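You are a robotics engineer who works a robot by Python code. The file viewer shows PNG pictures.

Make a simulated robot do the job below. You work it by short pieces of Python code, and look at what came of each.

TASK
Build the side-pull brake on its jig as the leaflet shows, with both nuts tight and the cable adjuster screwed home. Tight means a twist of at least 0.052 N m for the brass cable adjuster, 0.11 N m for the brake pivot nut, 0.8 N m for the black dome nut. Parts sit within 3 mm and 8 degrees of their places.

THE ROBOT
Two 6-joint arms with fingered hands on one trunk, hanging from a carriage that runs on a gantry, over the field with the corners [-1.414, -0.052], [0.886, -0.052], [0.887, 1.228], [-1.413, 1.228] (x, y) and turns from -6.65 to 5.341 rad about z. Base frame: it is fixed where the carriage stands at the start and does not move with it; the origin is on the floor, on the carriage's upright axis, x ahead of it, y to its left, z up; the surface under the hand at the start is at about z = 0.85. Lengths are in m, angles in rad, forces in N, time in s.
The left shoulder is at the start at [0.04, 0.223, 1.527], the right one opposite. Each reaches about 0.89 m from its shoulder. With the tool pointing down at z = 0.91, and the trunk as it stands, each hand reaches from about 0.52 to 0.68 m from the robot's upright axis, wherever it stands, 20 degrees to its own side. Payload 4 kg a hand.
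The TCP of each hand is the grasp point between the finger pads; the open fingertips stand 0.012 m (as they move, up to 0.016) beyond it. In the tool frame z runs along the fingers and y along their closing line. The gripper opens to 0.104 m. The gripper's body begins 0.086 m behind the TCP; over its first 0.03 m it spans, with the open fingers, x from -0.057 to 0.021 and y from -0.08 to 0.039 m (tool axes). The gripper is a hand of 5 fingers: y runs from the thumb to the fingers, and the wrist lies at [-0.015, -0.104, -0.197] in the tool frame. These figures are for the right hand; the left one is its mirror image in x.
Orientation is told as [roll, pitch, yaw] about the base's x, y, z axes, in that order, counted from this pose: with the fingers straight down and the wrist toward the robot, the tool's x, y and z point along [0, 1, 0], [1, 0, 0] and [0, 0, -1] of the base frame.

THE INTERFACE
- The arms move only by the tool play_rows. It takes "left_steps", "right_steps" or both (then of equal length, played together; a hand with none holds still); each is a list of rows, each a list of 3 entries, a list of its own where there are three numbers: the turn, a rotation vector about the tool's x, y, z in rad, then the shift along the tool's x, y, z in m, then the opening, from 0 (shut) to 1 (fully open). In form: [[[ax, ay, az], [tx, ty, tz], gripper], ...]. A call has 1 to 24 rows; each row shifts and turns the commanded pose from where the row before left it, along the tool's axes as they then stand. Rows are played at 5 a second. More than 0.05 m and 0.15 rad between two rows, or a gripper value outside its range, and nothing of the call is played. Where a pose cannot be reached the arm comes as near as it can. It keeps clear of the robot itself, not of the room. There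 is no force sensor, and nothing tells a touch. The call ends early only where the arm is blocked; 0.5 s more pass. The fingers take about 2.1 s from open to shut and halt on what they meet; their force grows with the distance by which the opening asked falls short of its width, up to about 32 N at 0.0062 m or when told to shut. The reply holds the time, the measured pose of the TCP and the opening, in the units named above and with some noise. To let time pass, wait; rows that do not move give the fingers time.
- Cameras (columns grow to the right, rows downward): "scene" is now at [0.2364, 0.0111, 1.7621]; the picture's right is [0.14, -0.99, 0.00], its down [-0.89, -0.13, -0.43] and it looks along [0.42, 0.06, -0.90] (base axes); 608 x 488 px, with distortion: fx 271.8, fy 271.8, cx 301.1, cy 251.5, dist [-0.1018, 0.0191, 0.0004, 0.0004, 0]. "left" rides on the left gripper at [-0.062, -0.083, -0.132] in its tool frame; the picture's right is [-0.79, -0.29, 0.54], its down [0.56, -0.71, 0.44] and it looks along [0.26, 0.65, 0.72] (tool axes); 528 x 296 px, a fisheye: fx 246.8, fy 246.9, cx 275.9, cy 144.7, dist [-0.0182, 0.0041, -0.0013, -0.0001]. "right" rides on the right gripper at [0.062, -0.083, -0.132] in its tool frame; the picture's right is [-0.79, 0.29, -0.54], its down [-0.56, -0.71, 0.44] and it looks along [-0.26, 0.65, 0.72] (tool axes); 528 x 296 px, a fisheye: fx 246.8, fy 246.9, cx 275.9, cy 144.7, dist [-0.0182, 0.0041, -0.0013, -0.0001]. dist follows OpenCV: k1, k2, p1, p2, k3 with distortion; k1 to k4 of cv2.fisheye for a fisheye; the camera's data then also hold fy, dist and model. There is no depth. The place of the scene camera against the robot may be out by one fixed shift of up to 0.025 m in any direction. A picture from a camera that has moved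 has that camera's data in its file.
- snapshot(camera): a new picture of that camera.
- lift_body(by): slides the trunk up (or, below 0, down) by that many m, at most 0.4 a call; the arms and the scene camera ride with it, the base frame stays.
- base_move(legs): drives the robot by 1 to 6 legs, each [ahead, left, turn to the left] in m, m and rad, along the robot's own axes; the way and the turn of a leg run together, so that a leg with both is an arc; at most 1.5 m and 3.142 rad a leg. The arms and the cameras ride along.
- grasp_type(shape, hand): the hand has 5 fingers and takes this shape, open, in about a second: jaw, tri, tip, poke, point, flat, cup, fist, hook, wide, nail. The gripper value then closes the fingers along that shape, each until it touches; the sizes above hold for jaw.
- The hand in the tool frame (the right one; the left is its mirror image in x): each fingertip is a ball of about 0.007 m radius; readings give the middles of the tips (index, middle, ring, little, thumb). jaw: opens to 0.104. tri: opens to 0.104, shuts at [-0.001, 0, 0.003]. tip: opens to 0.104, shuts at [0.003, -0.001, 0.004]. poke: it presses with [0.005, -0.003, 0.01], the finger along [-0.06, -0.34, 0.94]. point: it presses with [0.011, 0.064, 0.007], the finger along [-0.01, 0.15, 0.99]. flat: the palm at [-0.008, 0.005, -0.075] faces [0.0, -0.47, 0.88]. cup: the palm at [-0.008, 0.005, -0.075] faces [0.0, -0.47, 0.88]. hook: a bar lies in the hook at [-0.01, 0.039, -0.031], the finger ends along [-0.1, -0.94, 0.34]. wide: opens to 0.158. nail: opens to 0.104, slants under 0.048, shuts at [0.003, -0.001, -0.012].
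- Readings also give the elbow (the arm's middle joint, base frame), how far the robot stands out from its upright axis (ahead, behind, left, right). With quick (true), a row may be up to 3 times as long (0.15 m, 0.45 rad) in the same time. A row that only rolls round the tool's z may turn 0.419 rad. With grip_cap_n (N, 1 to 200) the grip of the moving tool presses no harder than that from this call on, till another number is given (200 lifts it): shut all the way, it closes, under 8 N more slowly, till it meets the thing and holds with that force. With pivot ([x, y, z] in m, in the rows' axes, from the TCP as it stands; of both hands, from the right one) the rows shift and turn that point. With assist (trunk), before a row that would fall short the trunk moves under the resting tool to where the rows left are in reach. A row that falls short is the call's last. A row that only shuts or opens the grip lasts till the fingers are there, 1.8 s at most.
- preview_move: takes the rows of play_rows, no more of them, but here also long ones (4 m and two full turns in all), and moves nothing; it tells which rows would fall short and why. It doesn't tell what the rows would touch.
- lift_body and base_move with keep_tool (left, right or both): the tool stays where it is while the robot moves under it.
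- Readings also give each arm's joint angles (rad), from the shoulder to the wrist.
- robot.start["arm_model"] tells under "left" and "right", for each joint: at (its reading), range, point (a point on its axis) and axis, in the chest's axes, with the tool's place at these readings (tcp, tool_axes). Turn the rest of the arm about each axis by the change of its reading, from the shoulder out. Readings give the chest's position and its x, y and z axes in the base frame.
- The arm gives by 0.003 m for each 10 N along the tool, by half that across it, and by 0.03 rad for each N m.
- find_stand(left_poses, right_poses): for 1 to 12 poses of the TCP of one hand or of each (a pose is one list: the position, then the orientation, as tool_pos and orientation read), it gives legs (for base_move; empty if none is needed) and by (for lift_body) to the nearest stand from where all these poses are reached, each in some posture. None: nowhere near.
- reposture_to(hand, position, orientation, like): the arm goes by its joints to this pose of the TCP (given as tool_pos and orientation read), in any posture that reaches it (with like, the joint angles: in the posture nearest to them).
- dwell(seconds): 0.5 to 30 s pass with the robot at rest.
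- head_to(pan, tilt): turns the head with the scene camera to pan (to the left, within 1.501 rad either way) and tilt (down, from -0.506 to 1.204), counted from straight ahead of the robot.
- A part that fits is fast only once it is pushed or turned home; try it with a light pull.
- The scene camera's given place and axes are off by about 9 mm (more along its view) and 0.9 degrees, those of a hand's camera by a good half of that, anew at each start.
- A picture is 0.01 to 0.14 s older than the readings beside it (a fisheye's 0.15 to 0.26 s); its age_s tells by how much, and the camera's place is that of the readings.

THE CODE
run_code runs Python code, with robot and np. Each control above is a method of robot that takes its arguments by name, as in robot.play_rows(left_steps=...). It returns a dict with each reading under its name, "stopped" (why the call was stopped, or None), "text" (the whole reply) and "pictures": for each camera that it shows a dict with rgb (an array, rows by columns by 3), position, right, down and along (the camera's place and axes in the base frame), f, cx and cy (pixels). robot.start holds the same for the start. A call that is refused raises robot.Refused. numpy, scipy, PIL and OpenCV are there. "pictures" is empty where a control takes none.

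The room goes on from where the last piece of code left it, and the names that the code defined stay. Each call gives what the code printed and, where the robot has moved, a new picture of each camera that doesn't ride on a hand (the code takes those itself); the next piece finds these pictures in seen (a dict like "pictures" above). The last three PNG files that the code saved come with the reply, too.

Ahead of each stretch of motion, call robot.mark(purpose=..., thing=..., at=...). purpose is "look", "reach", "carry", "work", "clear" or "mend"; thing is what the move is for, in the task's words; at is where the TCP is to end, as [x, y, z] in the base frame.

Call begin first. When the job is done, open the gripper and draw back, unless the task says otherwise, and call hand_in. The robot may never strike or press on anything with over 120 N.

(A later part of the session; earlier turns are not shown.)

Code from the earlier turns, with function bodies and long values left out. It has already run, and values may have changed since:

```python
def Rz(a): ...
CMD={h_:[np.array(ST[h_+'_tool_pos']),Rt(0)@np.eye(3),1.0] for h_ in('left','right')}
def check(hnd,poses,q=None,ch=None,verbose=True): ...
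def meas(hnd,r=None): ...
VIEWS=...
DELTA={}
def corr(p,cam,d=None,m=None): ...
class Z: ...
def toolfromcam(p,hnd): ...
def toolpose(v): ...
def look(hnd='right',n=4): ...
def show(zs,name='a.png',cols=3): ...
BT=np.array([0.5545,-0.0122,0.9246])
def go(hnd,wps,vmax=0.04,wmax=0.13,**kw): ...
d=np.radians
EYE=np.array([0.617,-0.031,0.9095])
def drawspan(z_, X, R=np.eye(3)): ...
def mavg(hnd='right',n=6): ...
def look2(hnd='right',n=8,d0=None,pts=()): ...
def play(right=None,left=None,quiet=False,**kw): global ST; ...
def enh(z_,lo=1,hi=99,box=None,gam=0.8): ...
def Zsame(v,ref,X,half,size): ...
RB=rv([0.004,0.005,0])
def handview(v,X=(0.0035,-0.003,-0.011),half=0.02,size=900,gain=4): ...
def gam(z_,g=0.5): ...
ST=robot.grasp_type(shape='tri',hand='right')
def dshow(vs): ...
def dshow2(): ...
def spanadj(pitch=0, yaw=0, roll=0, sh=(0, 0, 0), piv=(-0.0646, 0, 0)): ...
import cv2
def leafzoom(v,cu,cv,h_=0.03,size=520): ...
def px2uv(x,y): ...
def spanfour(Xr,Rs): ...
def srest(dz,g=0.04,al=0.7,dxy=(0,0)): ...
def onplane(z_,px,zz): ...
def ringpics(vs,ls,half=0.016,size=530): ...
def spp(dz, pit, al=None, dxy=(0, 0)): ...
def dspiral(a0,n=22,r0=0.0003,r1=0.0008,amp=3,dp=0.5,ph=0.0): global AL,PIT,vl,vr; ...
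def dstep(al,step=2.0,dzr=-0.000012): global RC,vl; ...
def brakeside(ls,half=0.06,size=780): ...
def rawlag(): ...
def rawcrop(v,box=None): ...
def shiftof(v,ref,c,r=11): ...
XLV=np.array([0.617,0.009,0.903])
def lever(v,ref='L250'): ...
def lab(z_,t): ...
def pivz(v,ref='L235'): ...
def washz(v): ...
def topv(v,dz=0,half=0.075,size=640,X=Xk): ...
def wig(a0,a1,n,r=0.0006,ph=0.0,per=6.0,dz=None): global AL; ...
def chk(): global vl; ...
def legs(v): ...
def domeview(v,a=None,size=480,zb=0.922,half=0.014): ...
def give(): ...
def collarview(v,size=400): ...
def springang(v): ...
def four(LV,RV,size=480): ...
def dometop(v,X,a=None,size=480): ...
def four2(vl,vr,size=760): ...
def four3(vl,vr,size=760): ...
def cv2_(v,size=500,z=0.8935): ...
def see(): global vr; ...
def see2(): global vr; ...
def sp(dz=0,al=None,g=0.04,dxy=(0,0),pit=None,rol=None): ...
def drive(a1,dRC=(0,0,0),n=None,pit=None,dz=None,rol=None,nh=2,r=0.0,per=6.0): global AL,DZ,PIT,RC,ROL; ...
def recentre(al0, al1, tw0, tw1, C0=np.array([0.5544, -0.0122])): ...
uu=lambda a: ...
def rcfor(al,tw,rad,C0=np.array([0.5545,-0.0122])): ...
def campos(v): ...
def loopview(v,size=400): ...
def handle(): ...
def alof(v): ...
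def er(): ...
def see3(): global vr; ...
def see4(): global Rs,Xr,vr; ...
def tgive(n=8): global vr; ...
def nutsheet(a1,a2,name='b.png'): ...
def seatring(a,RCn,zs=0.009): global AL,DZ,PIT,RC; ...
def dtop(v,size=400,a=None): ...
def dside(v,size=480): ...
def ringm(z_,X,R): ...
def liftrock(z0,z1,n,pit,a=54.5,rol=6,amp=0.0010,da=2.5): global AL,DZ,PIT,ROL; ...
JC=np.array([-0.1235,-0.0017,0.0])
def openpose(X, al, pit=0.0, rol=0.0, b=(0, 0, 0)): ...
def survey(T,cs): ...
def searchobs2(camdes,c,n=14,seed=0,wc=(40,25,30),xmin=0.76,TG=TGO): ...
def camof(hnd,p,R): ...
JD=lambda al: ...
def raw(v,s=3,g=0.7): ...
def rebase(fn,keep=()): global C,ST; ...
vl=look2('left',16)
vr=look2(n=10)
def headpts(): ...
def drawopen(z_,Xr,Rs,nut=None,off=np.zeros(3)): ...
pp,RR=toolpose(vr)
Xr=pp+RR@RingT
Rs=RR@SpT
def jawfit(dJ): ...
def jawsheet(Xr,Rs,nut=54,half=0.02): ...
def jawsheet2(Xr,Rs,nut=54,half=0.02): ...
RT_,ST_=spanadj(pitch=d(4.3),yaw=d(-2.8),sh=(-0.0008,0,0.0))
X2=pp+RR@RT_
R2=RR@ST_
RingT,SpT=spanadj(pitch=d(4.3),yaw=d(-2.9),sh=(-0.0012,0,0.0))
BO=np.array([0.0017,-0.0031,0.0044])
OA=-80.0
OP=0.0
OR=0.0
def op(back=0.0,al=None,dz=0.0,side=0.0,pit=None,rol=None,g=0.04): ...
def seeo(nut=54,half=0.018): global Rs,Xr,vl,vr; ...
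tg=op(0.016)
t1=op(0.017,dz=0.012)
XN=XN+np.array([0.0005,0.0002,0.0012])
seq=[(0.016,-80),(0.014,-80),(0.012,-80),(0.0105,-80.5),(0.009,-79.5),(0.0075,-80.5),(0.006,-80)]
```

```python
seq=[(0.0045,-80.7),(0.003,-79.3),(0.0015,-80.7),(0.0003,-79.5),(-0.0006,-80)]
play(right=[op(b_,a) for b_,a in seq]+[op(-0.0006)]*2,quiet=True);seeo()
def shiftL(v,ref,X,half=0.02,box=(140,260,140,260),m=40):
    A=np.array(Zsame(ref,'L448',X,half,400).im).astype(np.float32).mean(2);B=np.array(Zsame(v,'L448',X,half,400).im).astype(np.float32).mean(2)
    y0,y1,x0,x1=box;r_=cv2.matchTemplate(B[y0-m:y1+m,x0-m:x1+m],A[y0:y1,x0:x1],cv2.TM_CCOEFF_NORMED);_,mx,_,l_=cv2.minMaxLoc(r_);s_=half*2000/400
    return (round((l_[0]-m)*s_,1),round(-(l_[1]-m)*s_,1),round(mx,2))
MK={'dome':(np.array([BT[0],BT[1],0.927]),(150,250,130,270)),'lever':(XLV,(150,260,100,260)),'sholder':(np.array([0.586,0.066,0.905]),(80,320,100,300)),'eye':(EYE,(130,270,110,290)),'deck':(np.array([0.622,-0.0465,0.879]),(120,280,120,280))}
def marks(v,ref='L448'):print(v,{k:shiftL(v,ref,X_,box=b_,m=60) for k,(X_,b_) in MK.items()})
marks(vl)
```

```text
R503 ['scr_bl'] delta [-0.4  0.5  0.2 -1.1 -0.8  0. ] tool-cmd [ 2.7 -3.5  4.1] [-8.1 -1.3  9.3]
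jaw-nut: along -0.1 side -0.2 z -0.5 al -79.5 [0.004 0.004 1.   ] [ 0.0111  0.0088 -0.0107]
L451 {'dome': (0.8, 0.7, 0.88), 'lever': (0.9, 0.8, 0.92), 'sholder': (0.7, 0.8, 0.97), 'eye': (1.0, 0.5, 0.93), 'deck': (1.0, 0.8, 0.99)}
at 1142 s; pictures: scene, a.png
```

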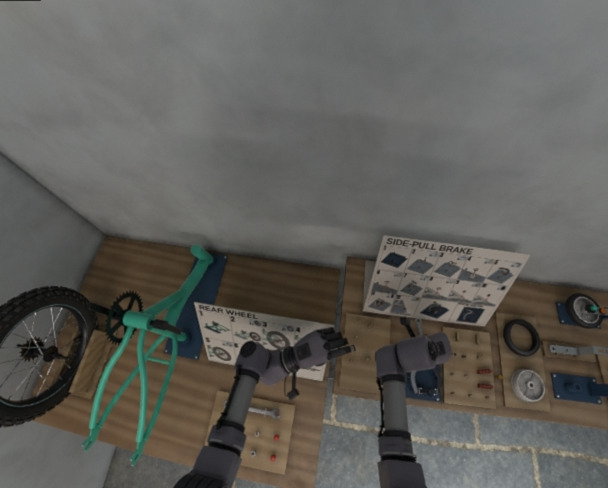

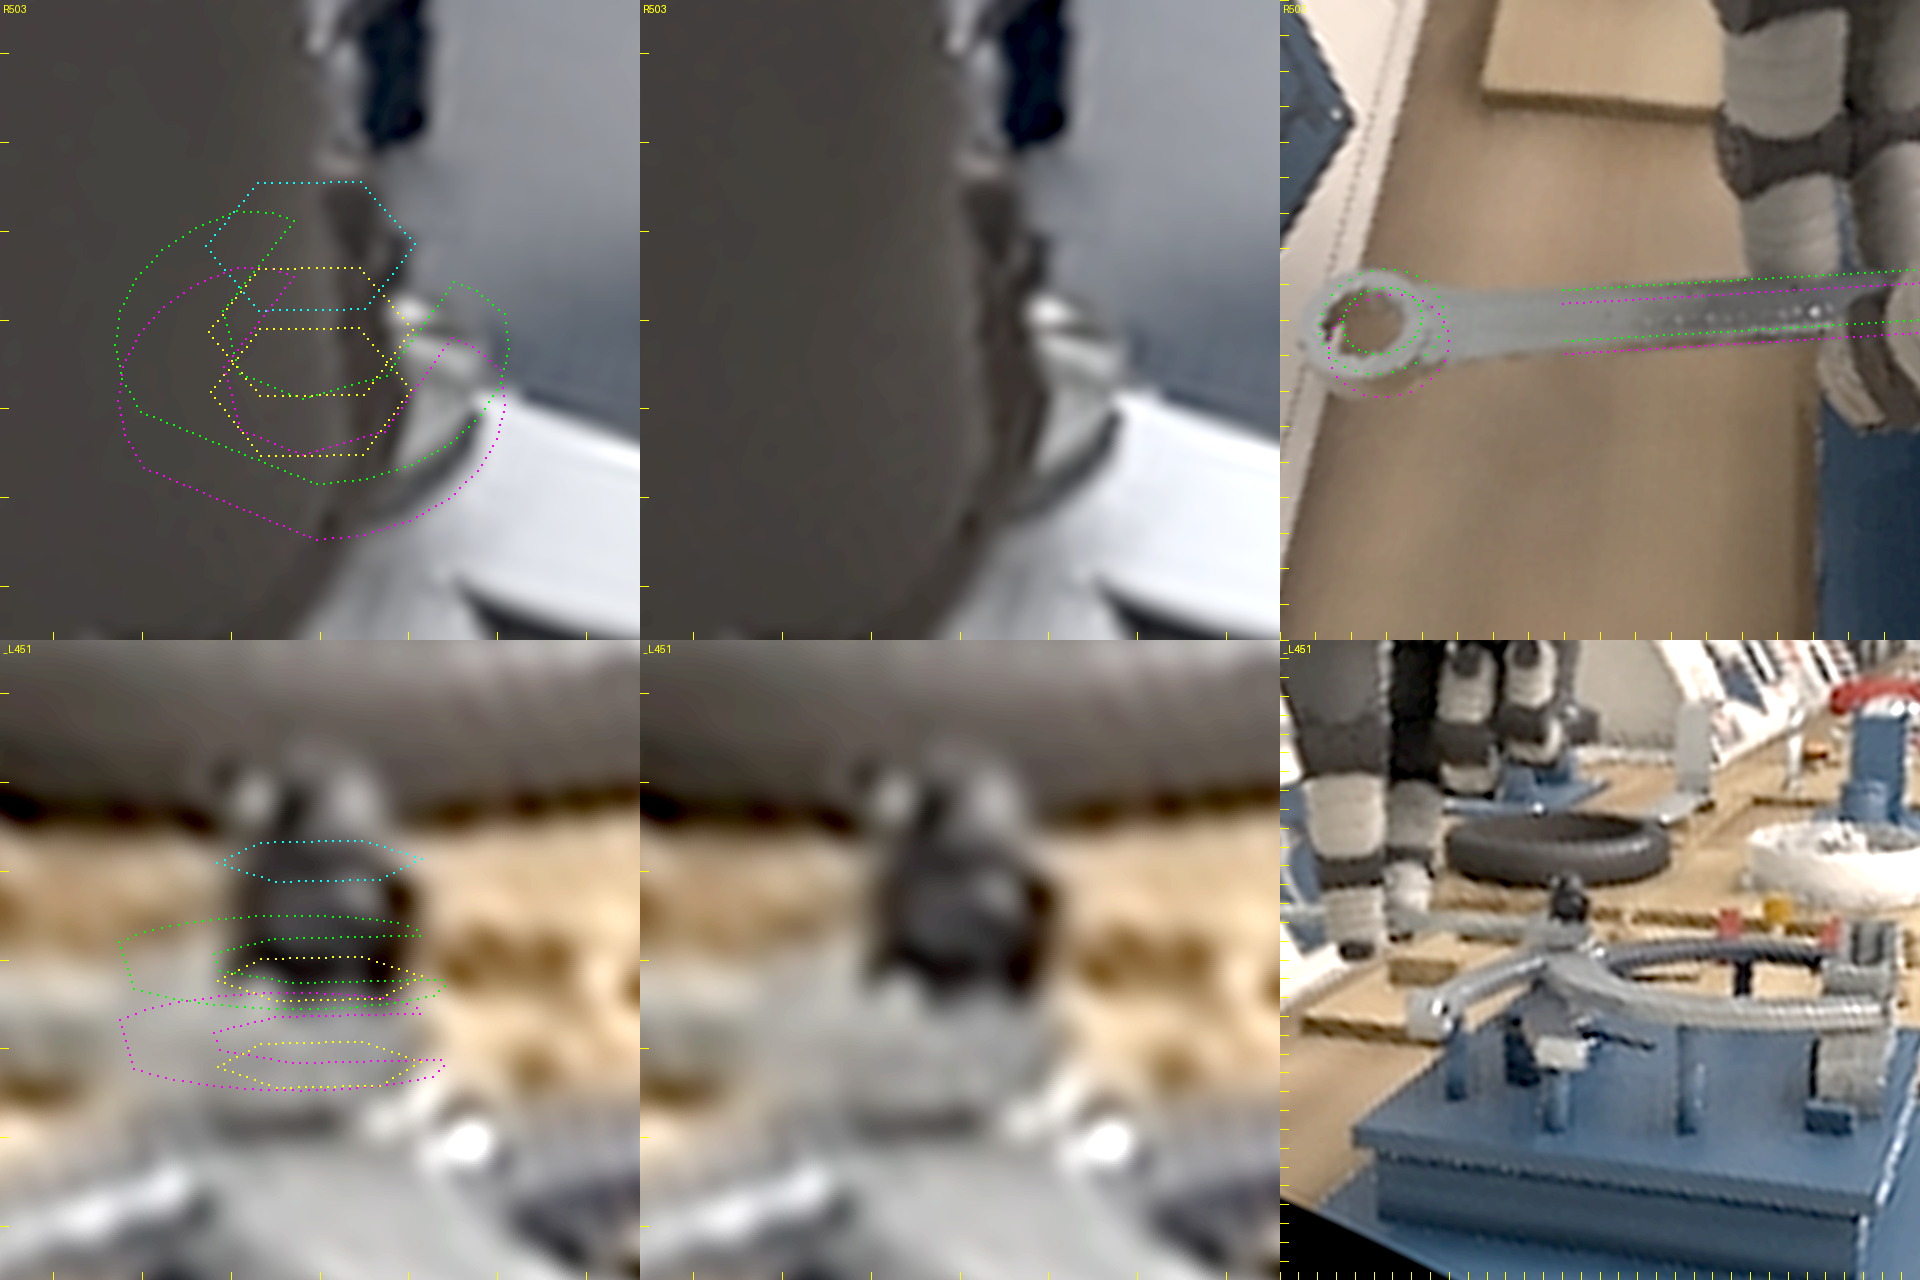

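```python
def marks(v,ref='L448'):
    m_={k:shiftL(v,ref,X_,box=b_,m=60) for k,(X_,b_) in MK.items()};dk=m_.pop('deck')
    print(v,'deck',dk,{k:(round(a[0]-dk[0],1),round(a[1]-dk[1],1),a[2]) for k,a in m_.items()})
TW=0.0;BK=-0.0006
def opw(al,tw,back=0.0003,dz=-0.0004):
    # true spanner angle al, hand twisted by tw degrees about the grip
    p_,R_,g_=op(back,al,dz);Rt_=RB.T@R_;G_=p_+Rt_@np.array([0,0,0.006]);Q=Rz(d(tw))
    return (G_+Q@(p_-G_),Q@R_,g_)
def opull(a1,tw1,n,back=0.0003,nh=2):
    global OA,TW,BK
    poses=[opw(OA+(a1-OA)*(i+1)/n,TW+(tw1-TW)*min(1,(i+1)/min(n,3)),BK+(back-BK)*min(1,(i+1)/2)) for i in range(n)]
    w=check('right',poses,verbose=False);assert w[0]<0.002 and w[1]>0.03,w
    play(right=poses+[poses[-1]]*nh,quiet=True);OA=a1;TW=tw1;BK=back
opull(-99,-4.5,8);seeo();marks(vl)
```

```text
R504 [] delta [0. 0. 0. 0. 0. 0.] tool-cmd [ 3.8 -1.5  4.5] [-4.4 -2.   6.1]
jaw-nut: along 0.1 side -6.4 z -0.3 al -103.2 [0.003 0.    1.   ] [ 0.0103  0.0088 -0.0113]
L452 deck (1.2, 0.8, 0.98) {'dome': (-0.2, 0.0, 0.9), 'lever': (-5.9, 0.2, 0.94), 'sholder': (-4.3, -2.1, 0.86), 'eye': (-5.0, 0.6, 0.72)}
at 1144 s; pictures: scene, a.png
```

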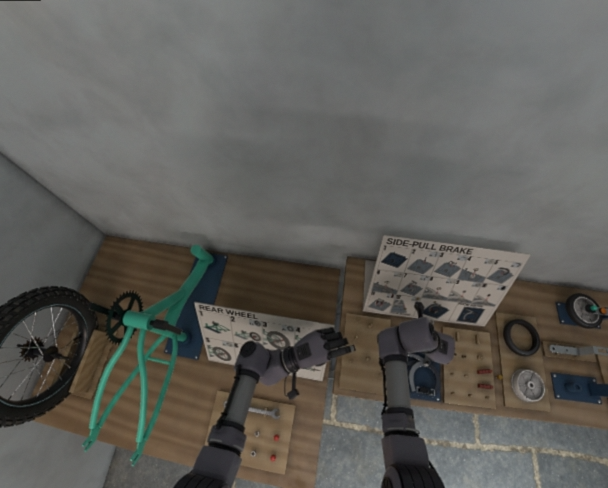

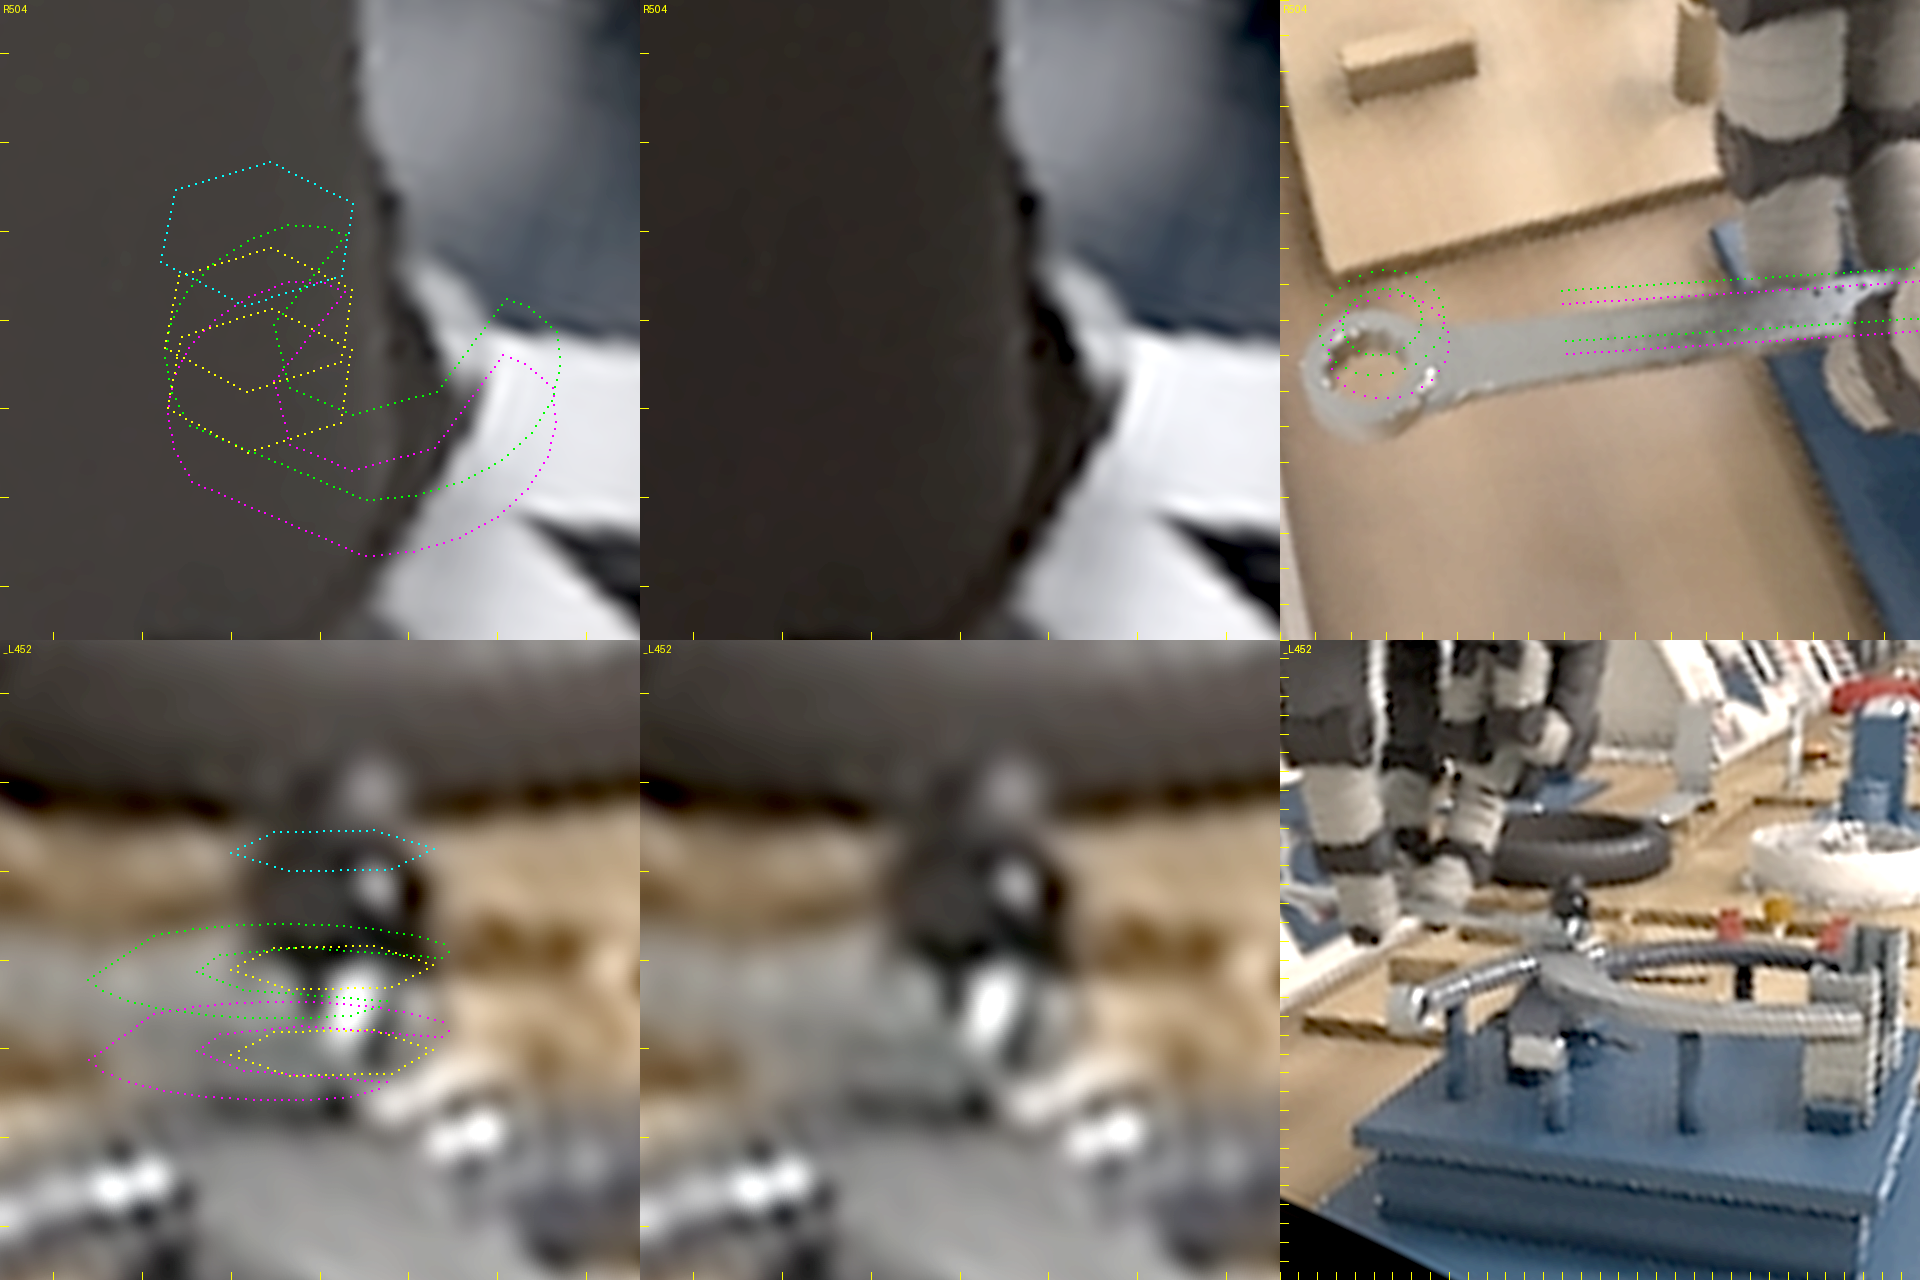

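```python
def oget():
    e=(meas('right')[0]-CMD['right'][0])*1000;u_=JD(OA);print('   meas-cmd along %.1f side %.1f z %.1f'%(e@u_,e@[-u_[1],u_[0],0],e[2]),mavg(n=6) if False else '')
    pp,RR=toolfromcam(corr(VIEWS[vr][1],'right'),'right');e=(pp-CMD['right'][0])*1000;print('   cam-cmd along %.1f side %.1f z %.1f'%(e@u_,e@[-u_[1],u_[0],0],e[2]))
oget();HL=[vl];HR=[vr]
opull(-110,-4.5,5,back=-0.0006);seeo();marks(vl);oget();HL.append(vl);HR.append(vr)
```

```text
meas-cmd along -1.1 side -3.9 z 4.7 
   cam-cmd along -3.4 side -4.0 z 3.0
R505 ['scr_br'] delta [-0.9  0.9  0.9 -1.9 -2.   0.2] tool-cmd [ 3.1 -4.2  5.1] [-3.7 -2.3  8.9]
jaw-nut: along -1.3 side -5.5 z 0.3 al -114.0 [ 0.002 -0.001  1.   ] [ 0.0089  0.0088 -0.0113]
L453 deck (1.5, 0.7, 0.99) {'dome': (-0.1, 0.1, 0.92), 'lever': (-6.5, 0.1, 0.94), 'sholder': (-4.9, -2.4, 0.84), 'eye': (-5.6, 0.8, 0.69)}
   meas-cmd along -1.9 side -4.8 z 4.3 
   cam-cmd along -3.0 side -5.7 z 3.5
at 1146 s; pictures: scene, a.png
```

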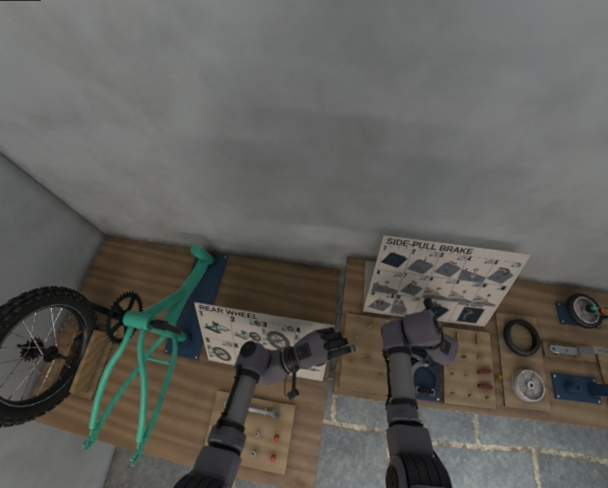

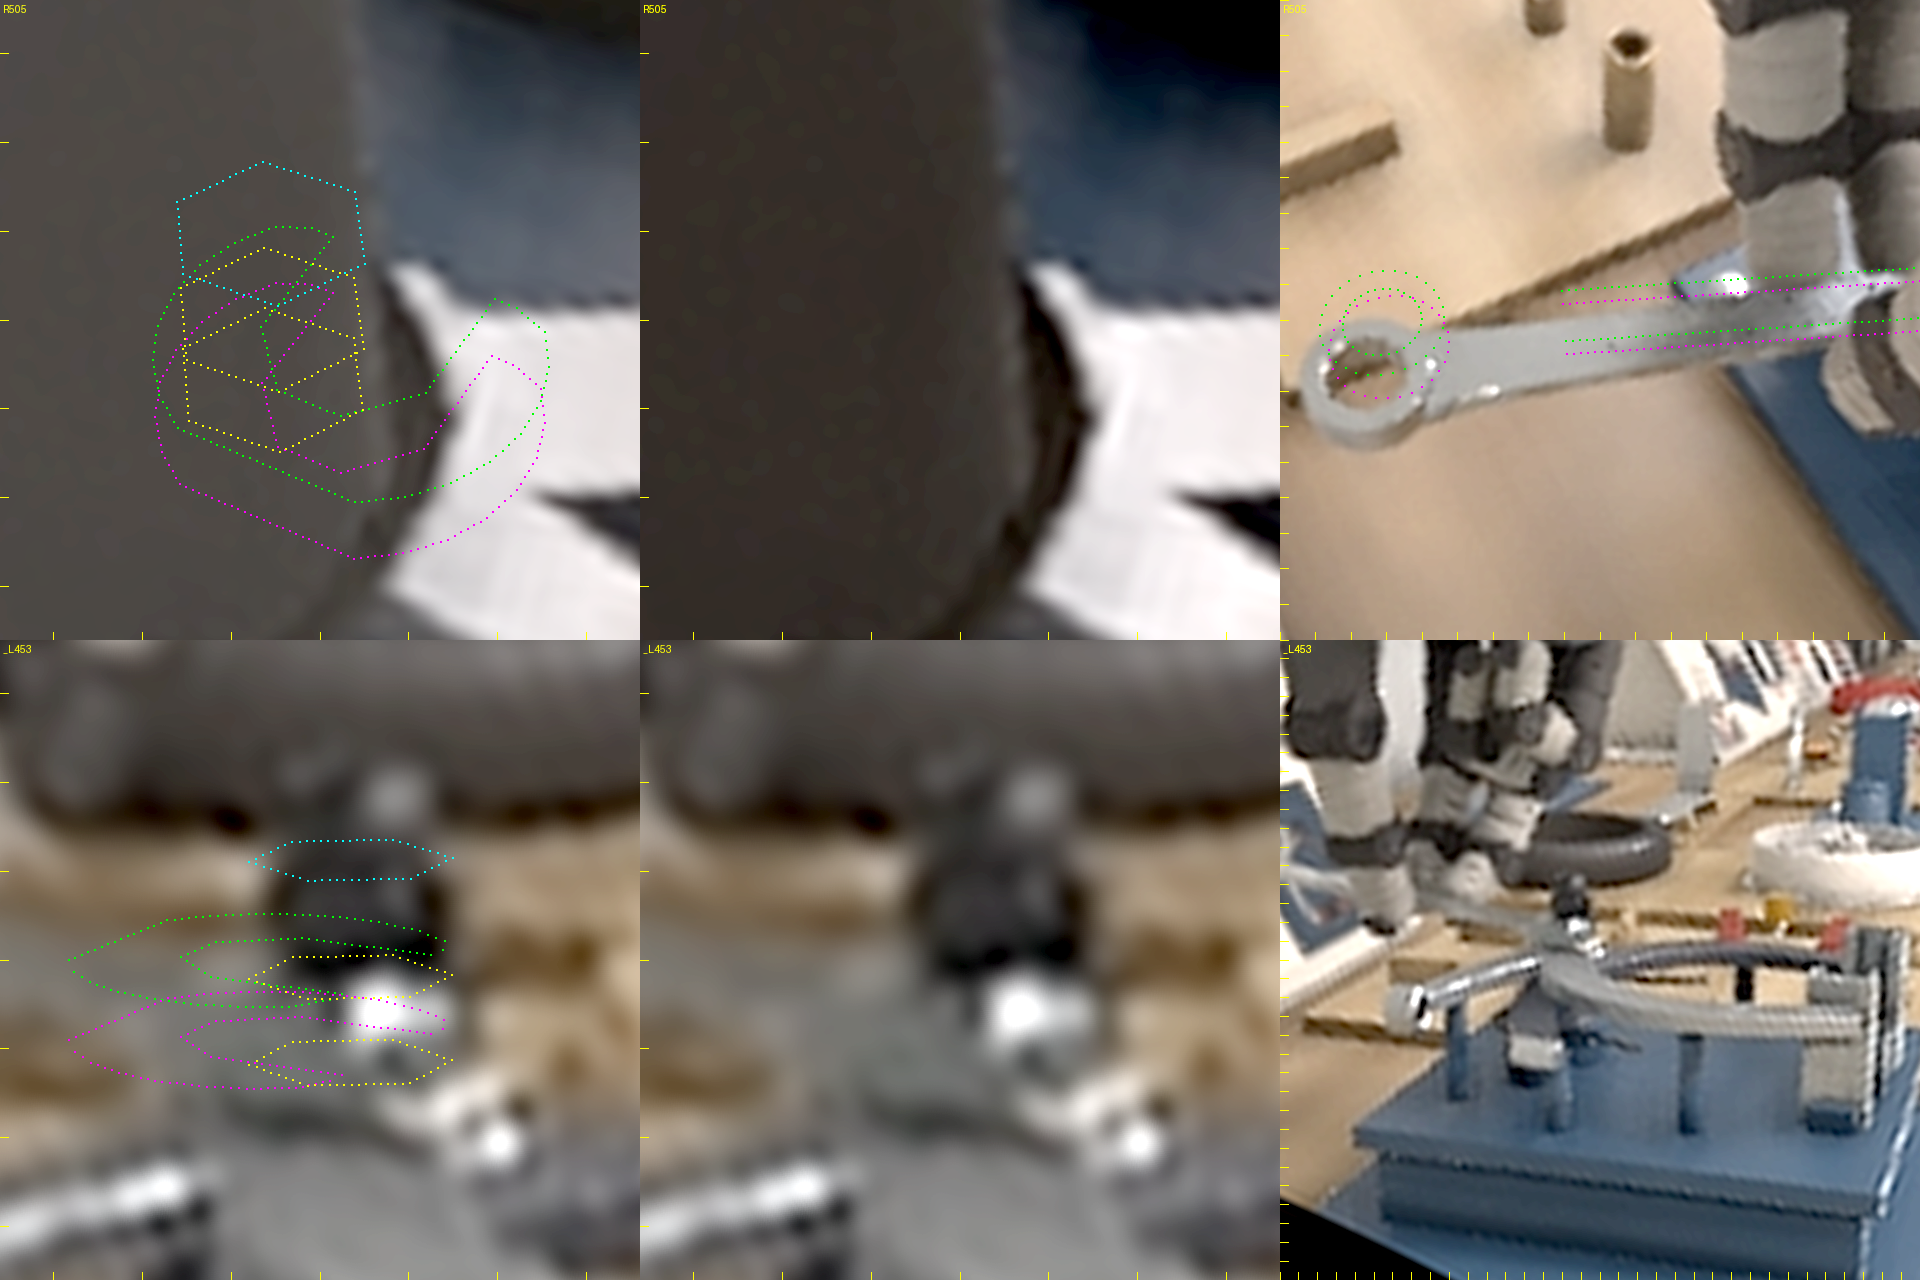

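```python
poses=[opw(-108,-3,-0.001),opw(-105.5,-1.5,-0.0017),opw(-104,-1,-0.0025),opw(-105.5,-1,-0.0032),opw(-104,-1,-0.0037),opw(-105,-1,-0.004)]
play(right=poses+[poses[-1]]*2,quiet=True);OA=-105;TW=-1;BK=-0.004;seeo();marks(vl);oget();HL.append(vl);HR.append(vr)
```

```text
R506 ['scr_br'] delta [ 0.9 -0.4 -0.7  1.   1.9  0.1] tool-cmd [ 3.8 -1.8  5.8] [-4.8 -2.4  2. ]
jaw-nut: along 5.2 side -3.0 z 0.9 al -105.9 [0.003 0.001 1.   ] [ 0.0107  0.0088 -0.0106]
L454 deck (1.6, 0.3, 0.99) {'dome': (0.1, 0.4, 0.92), 'lever': (-5.8, 0.3, 0.94), 'sholder': (-4.5, -2.1, 0.83), 'eye': (-5.6, 1.2, 0.69)}
   meas-cmd along -2.7 side -3.9 z 4.4 
   cam-cmd along -5.4 side -3.2 z 4.2
at 1148 s; pictures: scene, a.png
```

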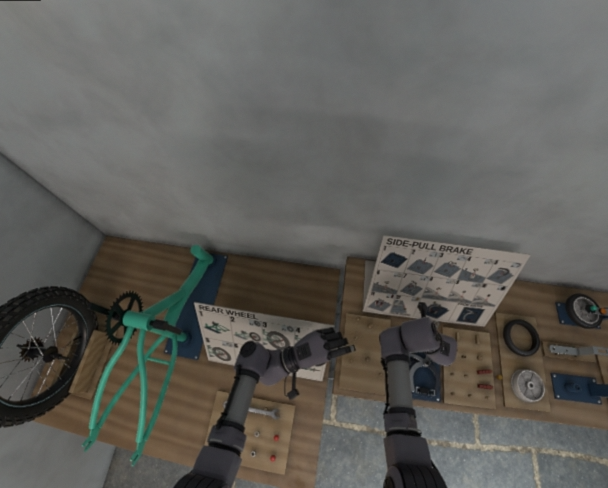

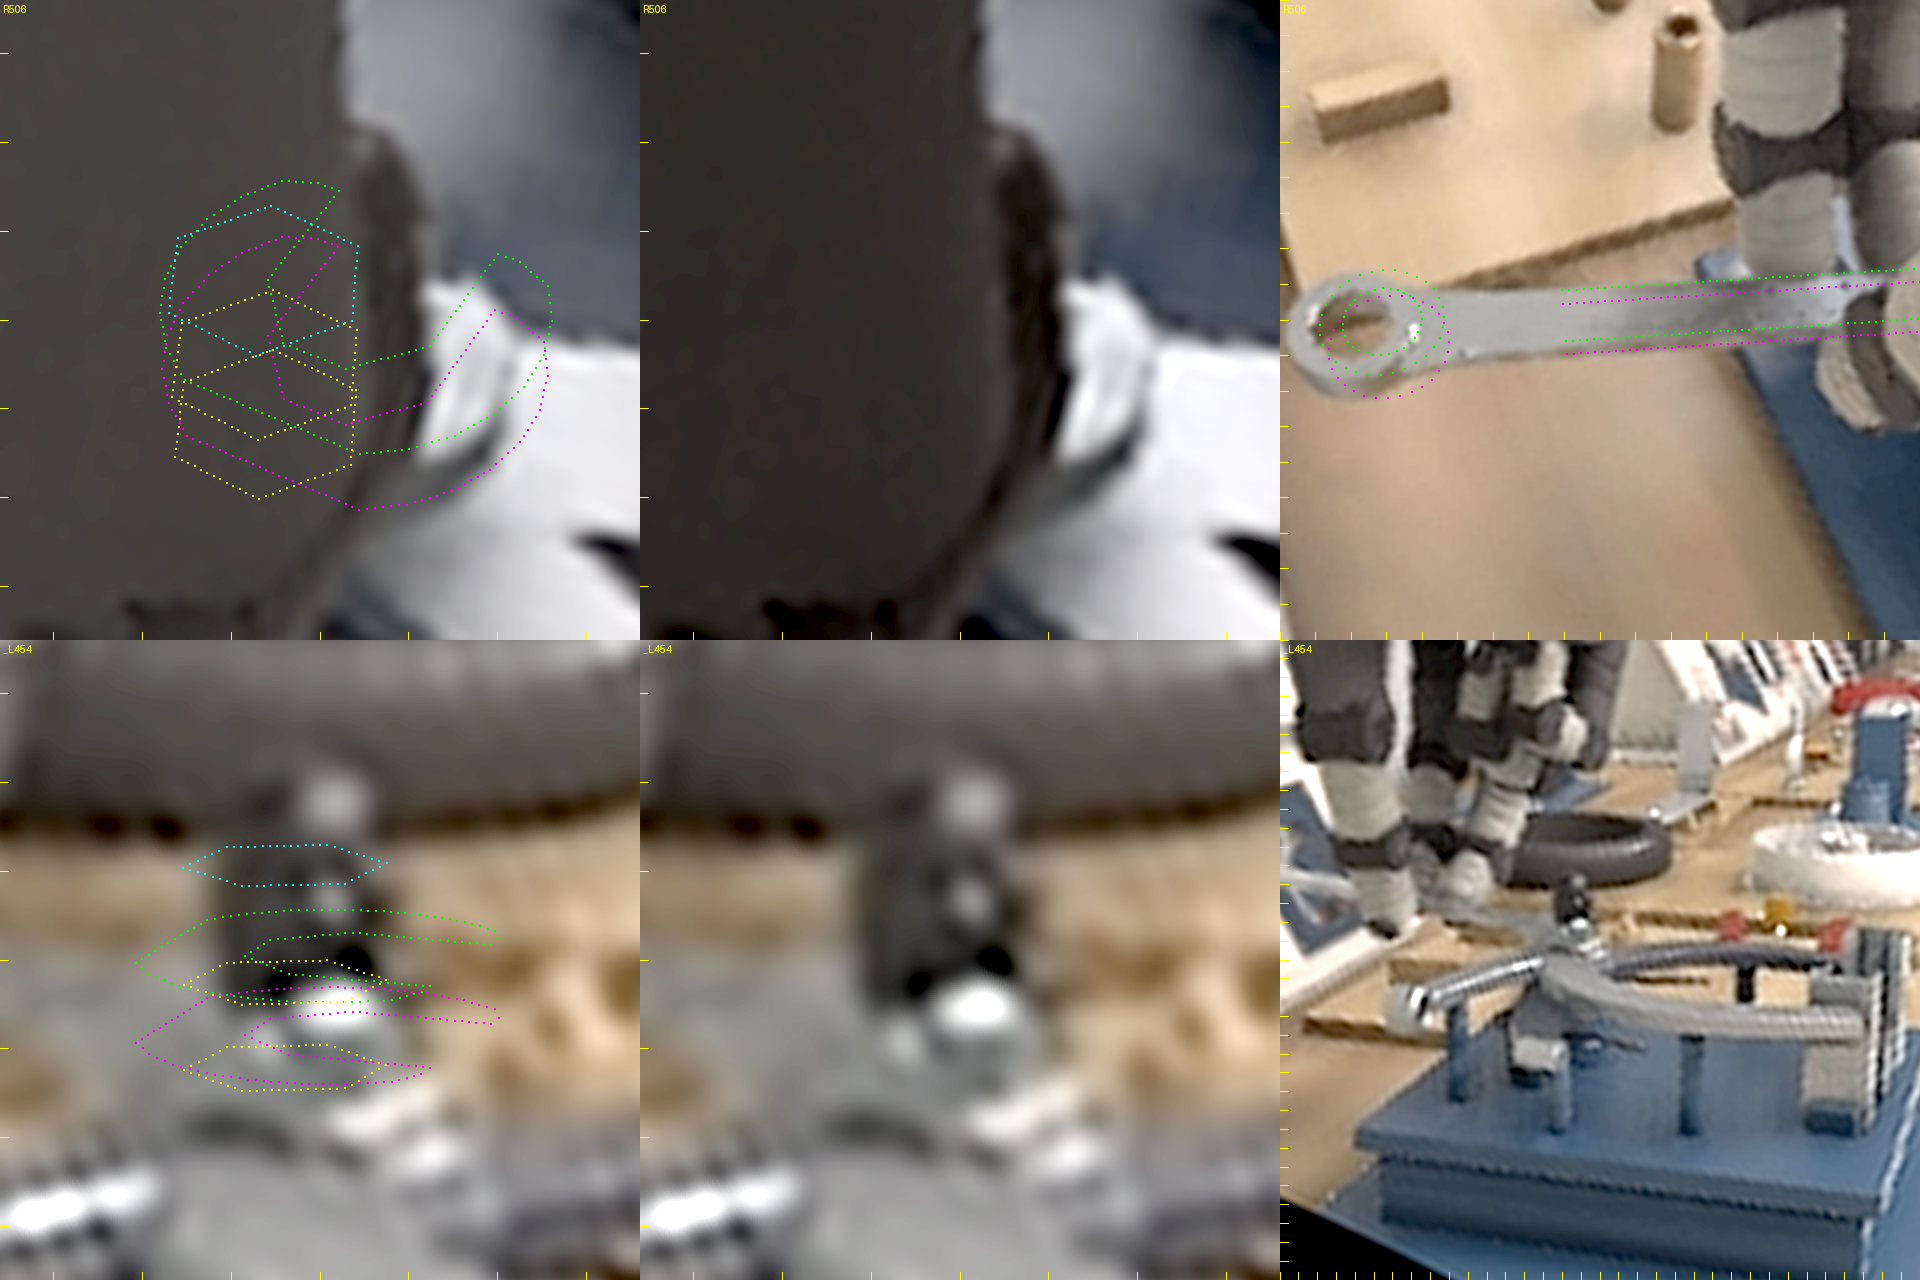

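```python
opull(-111,-4,4,back=-0.004);vl=look('left',12);vr=look2(n=10);marks(vl);oget();print(np.array(ST['right_fingertips'])[[0,1,4],1]);HL.append(vl);HR.append(vr)
opull(-116,-4,3,back=-0.004);seeo();marks(vl);oget();HL.append(vl);HR.append(vr)
show([enh(Zsame(v,'L448',XN+[0,0,0.002],0.016,390),0.5,99.5) for v in HL]+[gam(handview(v,(0.03,0.003,0.006),0.05,390,gain=1),0.7) for v in HR],name='b.png',cols=len(HL))
```

```text
R507 ['scr_br'] delta [-1.3 -0.1  0.7 -0.3 -2.5 -0.9] tool-cmd [ 3.9 -6.9  5. ] [-10.8   2.5   6.3]
L455 deck (1.9, 0.4, 0.99) {'dome': (0.3, 0.2, 0.94), 'lever': (-5.8, 0.5, 0.95), 'sholder': (-4.5, -2.1, 0.85), 'eye': (-5.7, 1.2, 0.7)}
   meas-cmd along -2.6 side -5.1 z 4.5 
   cam-cmd along -5.2 side -5.1 z 4.5
[ 0.0101  0.0088 -0.0113]
R508 [] delta [0. 0. 0. 0. 0. 0.] tool-cmd [ 3.  -4.8  4.4] [-14.8   2.3   4.9]
jaw-nut: along 1.6 side -5.4 z -1.2 al -119.7 [0.007 0.01  1.   ] [ 0.0101  0.0088 -0.0113]
L456 deck (2.0, 0.3, 0.99) {'dome': (0.3, 0.3, 0.92), 'lever': (-5.8, 0.8, 0.95), 'sholder': (-4.7, -1.9, 0.85), 'eye': (-5.8, 1.5, 0.7)}
   meas-cmd along -3.1 side -3.9 z 3.9 
   cam-cmd along -5.6 side -4.3 z 2.9
at 1150 s; pictures: scene, a.png, b.png
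```

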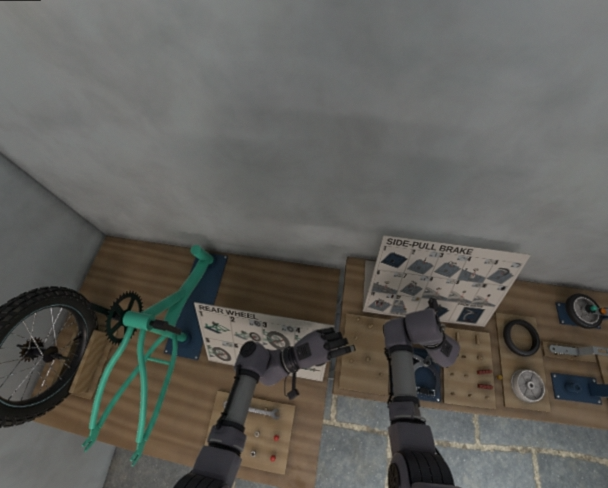

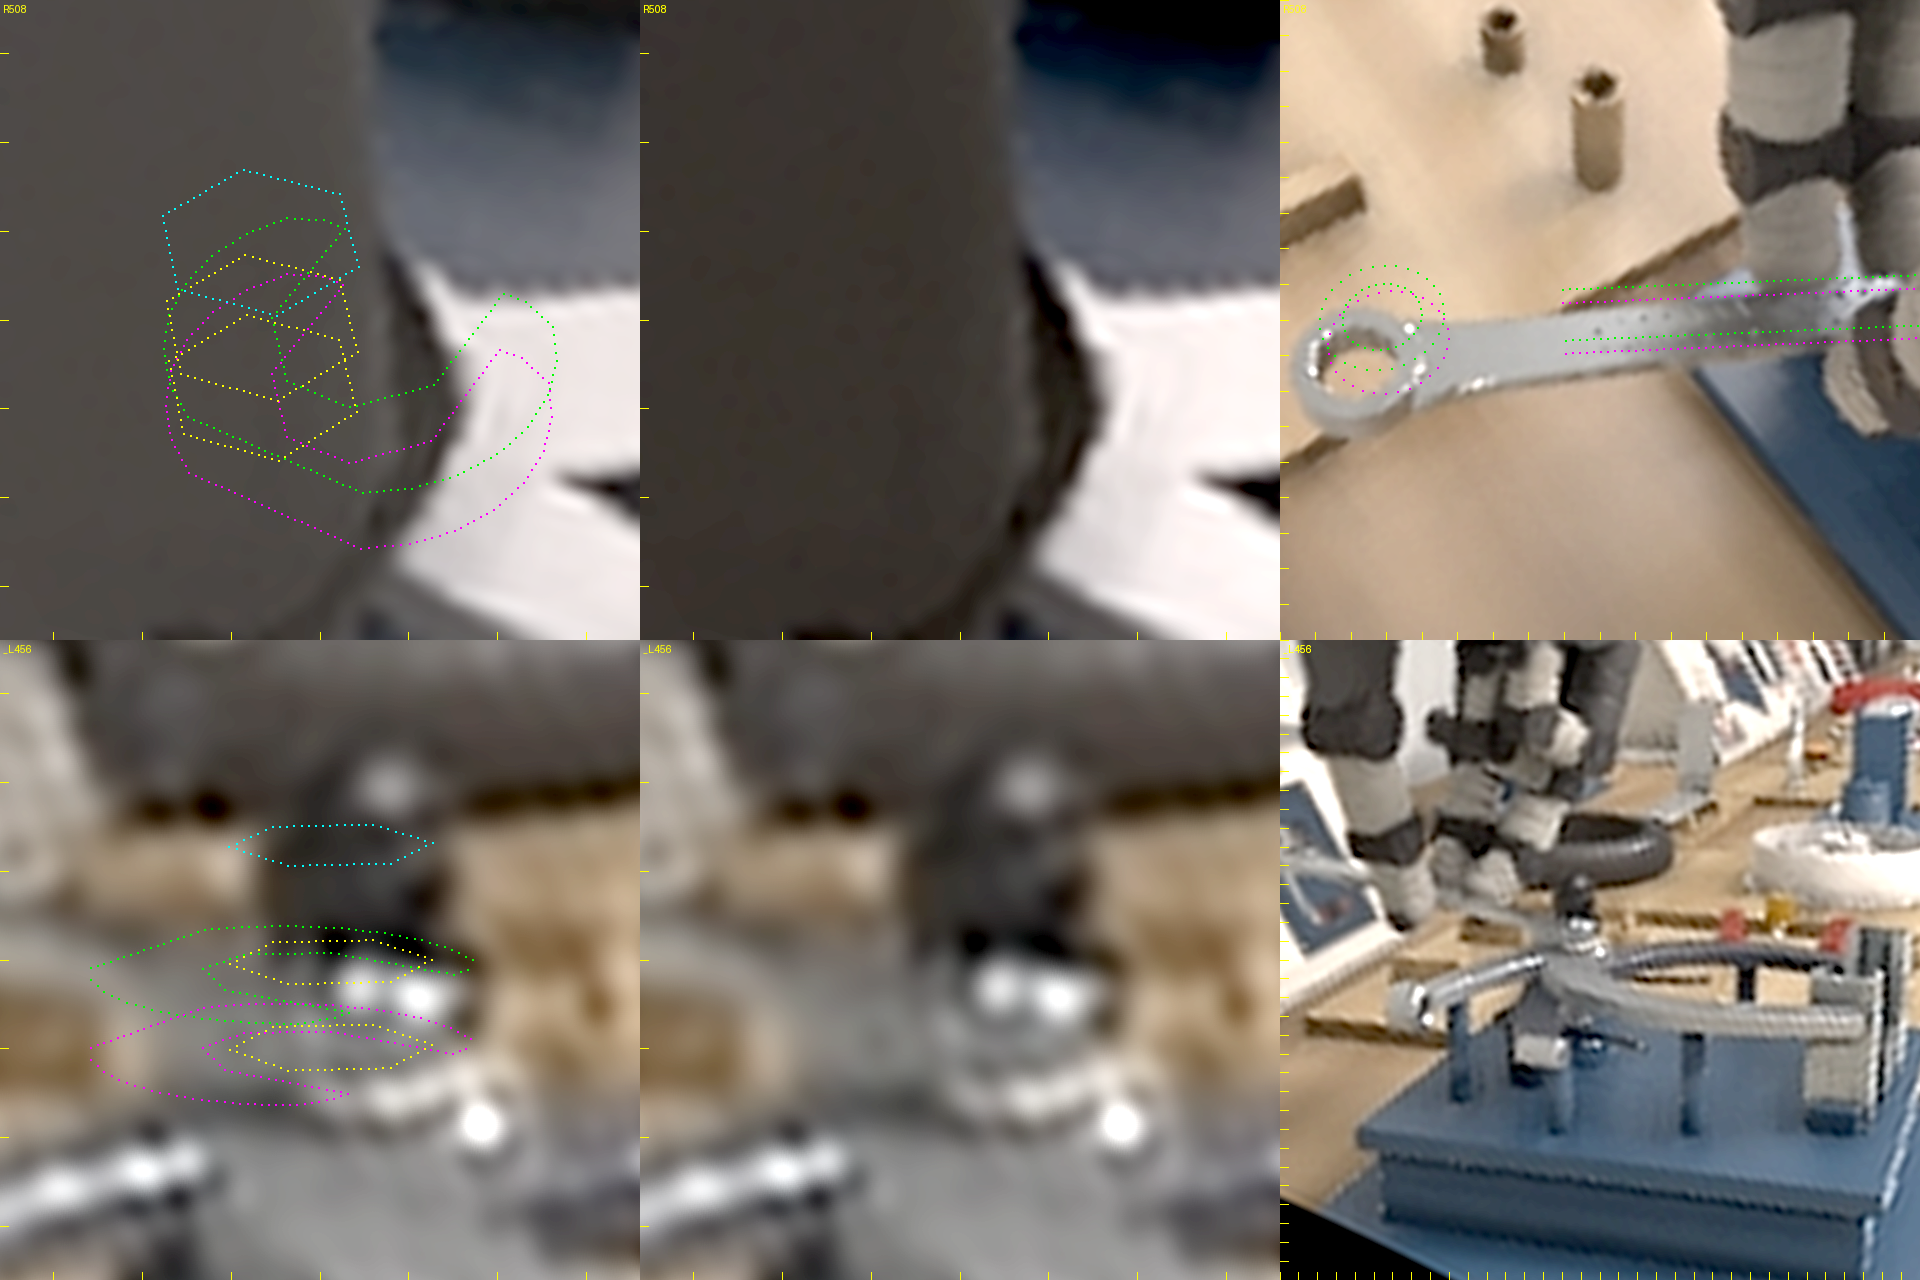

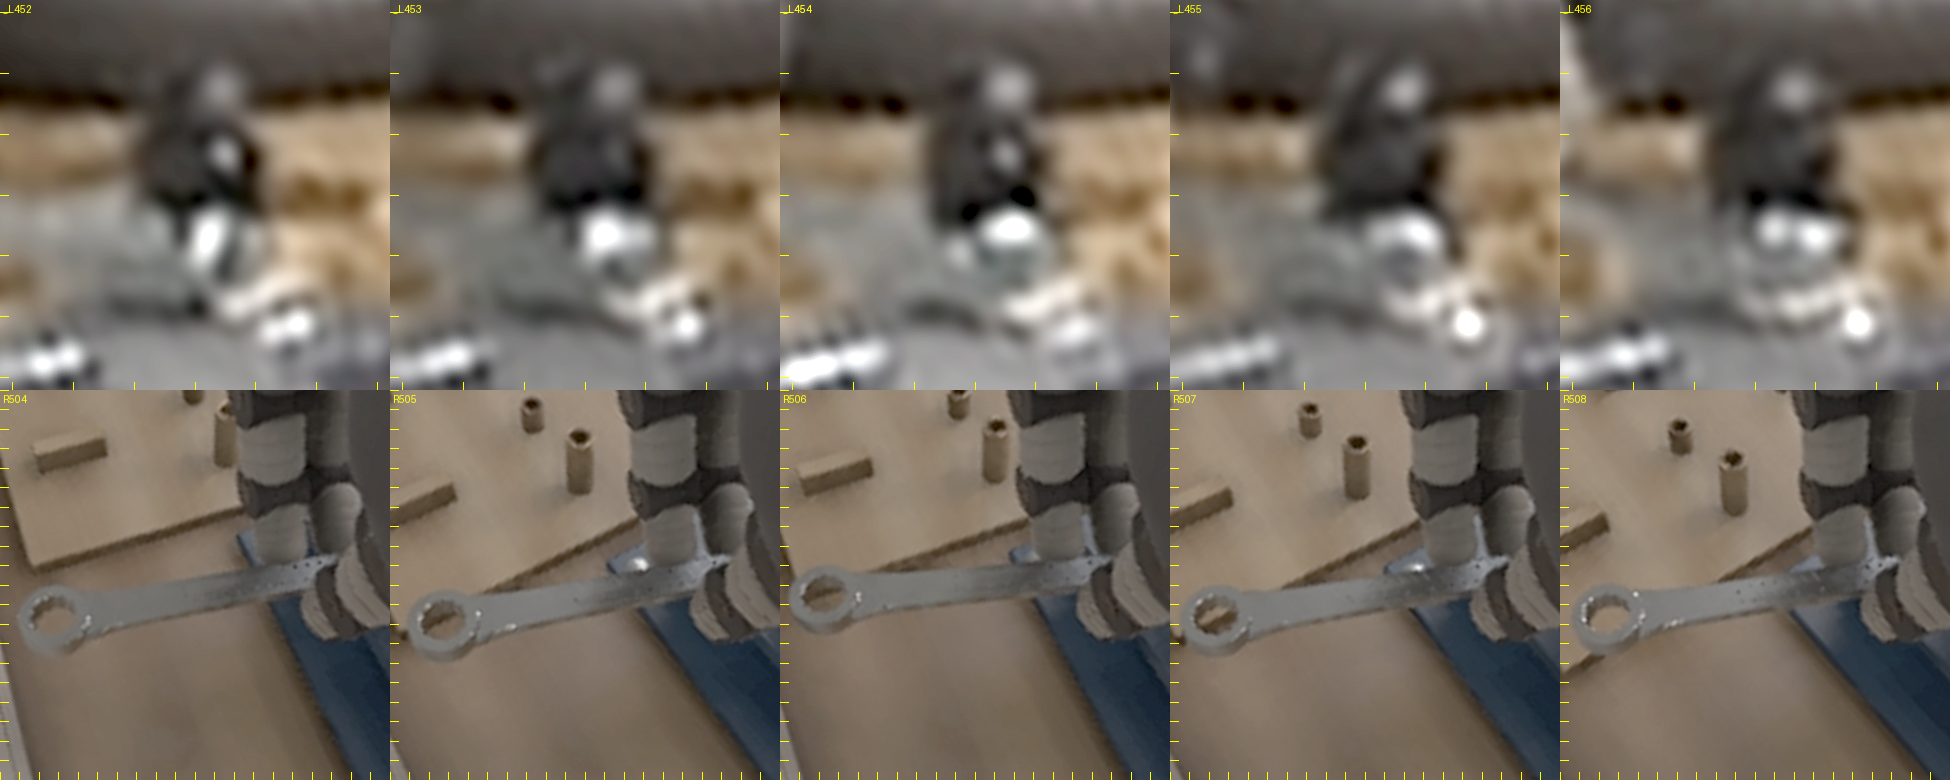

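```python
HL=[vl];HR=[vr]
opull(-121,-4,3,back=-0.004);vl=look('left',12);vr=look2(n=14);marks(vl);oget();print(np.array(ST['right_fingertips'])[[0,1,4],1]);HL.append(vl);HR.append(vr)
if np.array(ST['right_fingertips'])[4,1]>-0.0125:
    opull(-125.5,-4,3,back=-0.004)
seeo();marks(vl);oget();HL.append(vl);HR.append(vr);print(ST['right_joint angles'])
show([enh(Zsame(v,'L448',XN+[0,0,0.002],0.016,600),0.5,99.5) for v in HL]+[gam(handview(v,(0.03,0.003,0.006),0.05,600,gain=1),0.7) for v in HR],name='b.png',cols=len(HL))
```

```text
R509 [] delta [0. 0. 0. 0. 0. 0.] tool-cmd [ 3.9 -4.2  4.5] [-9.5 -0.7  6.8]
L457 deck (1.8, 0.4, 0.99) {'dome': (0.3, 0.2, 0.92), 'lever': (-5.9, 0.6, 0.94), 'sholder': (-4.6, -2.1, 0.85), 'eye': (-5.7, 1.5, 0.72)}
   meas-cmd along -3.0 side -5.4 z 4.7 
   cam-cmd along -4.5 side -5.2 z 3.1
[ 0.0101  0.0084 -0.0113]
R510 [] delta [0. 0. 0. 0. 0. 0.] tool-cmd [ 3.8 -4.4  4.6] [-9.5  2.5  9.4]
jaw-nut: along 2.6 side -5.9 z -0.7 al -129.0 [0.007 0.005 1.   ] [ 0.0091  0.0084 -0.0113]
L458 deck (1.9, 0.4, 0.99) {'dome': (0.4, 0.2, 0.9), 'lever': (-5.9, 0.9, 0.93), 'sholder': (-4.6, -2.1, 0.85), 'eye': (-5.7, 1.5, 0.7)}
   meas-cmd along -2.7 side -6.2 z 3.8 
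   cam-cmd along -4.3 side -5.5 z 3.2
[0.093, -0.045, 0.0, 1.171, -0.62, -1.592, 2.236]
at 1152 s; pictures: scene, a.png, b.png
```

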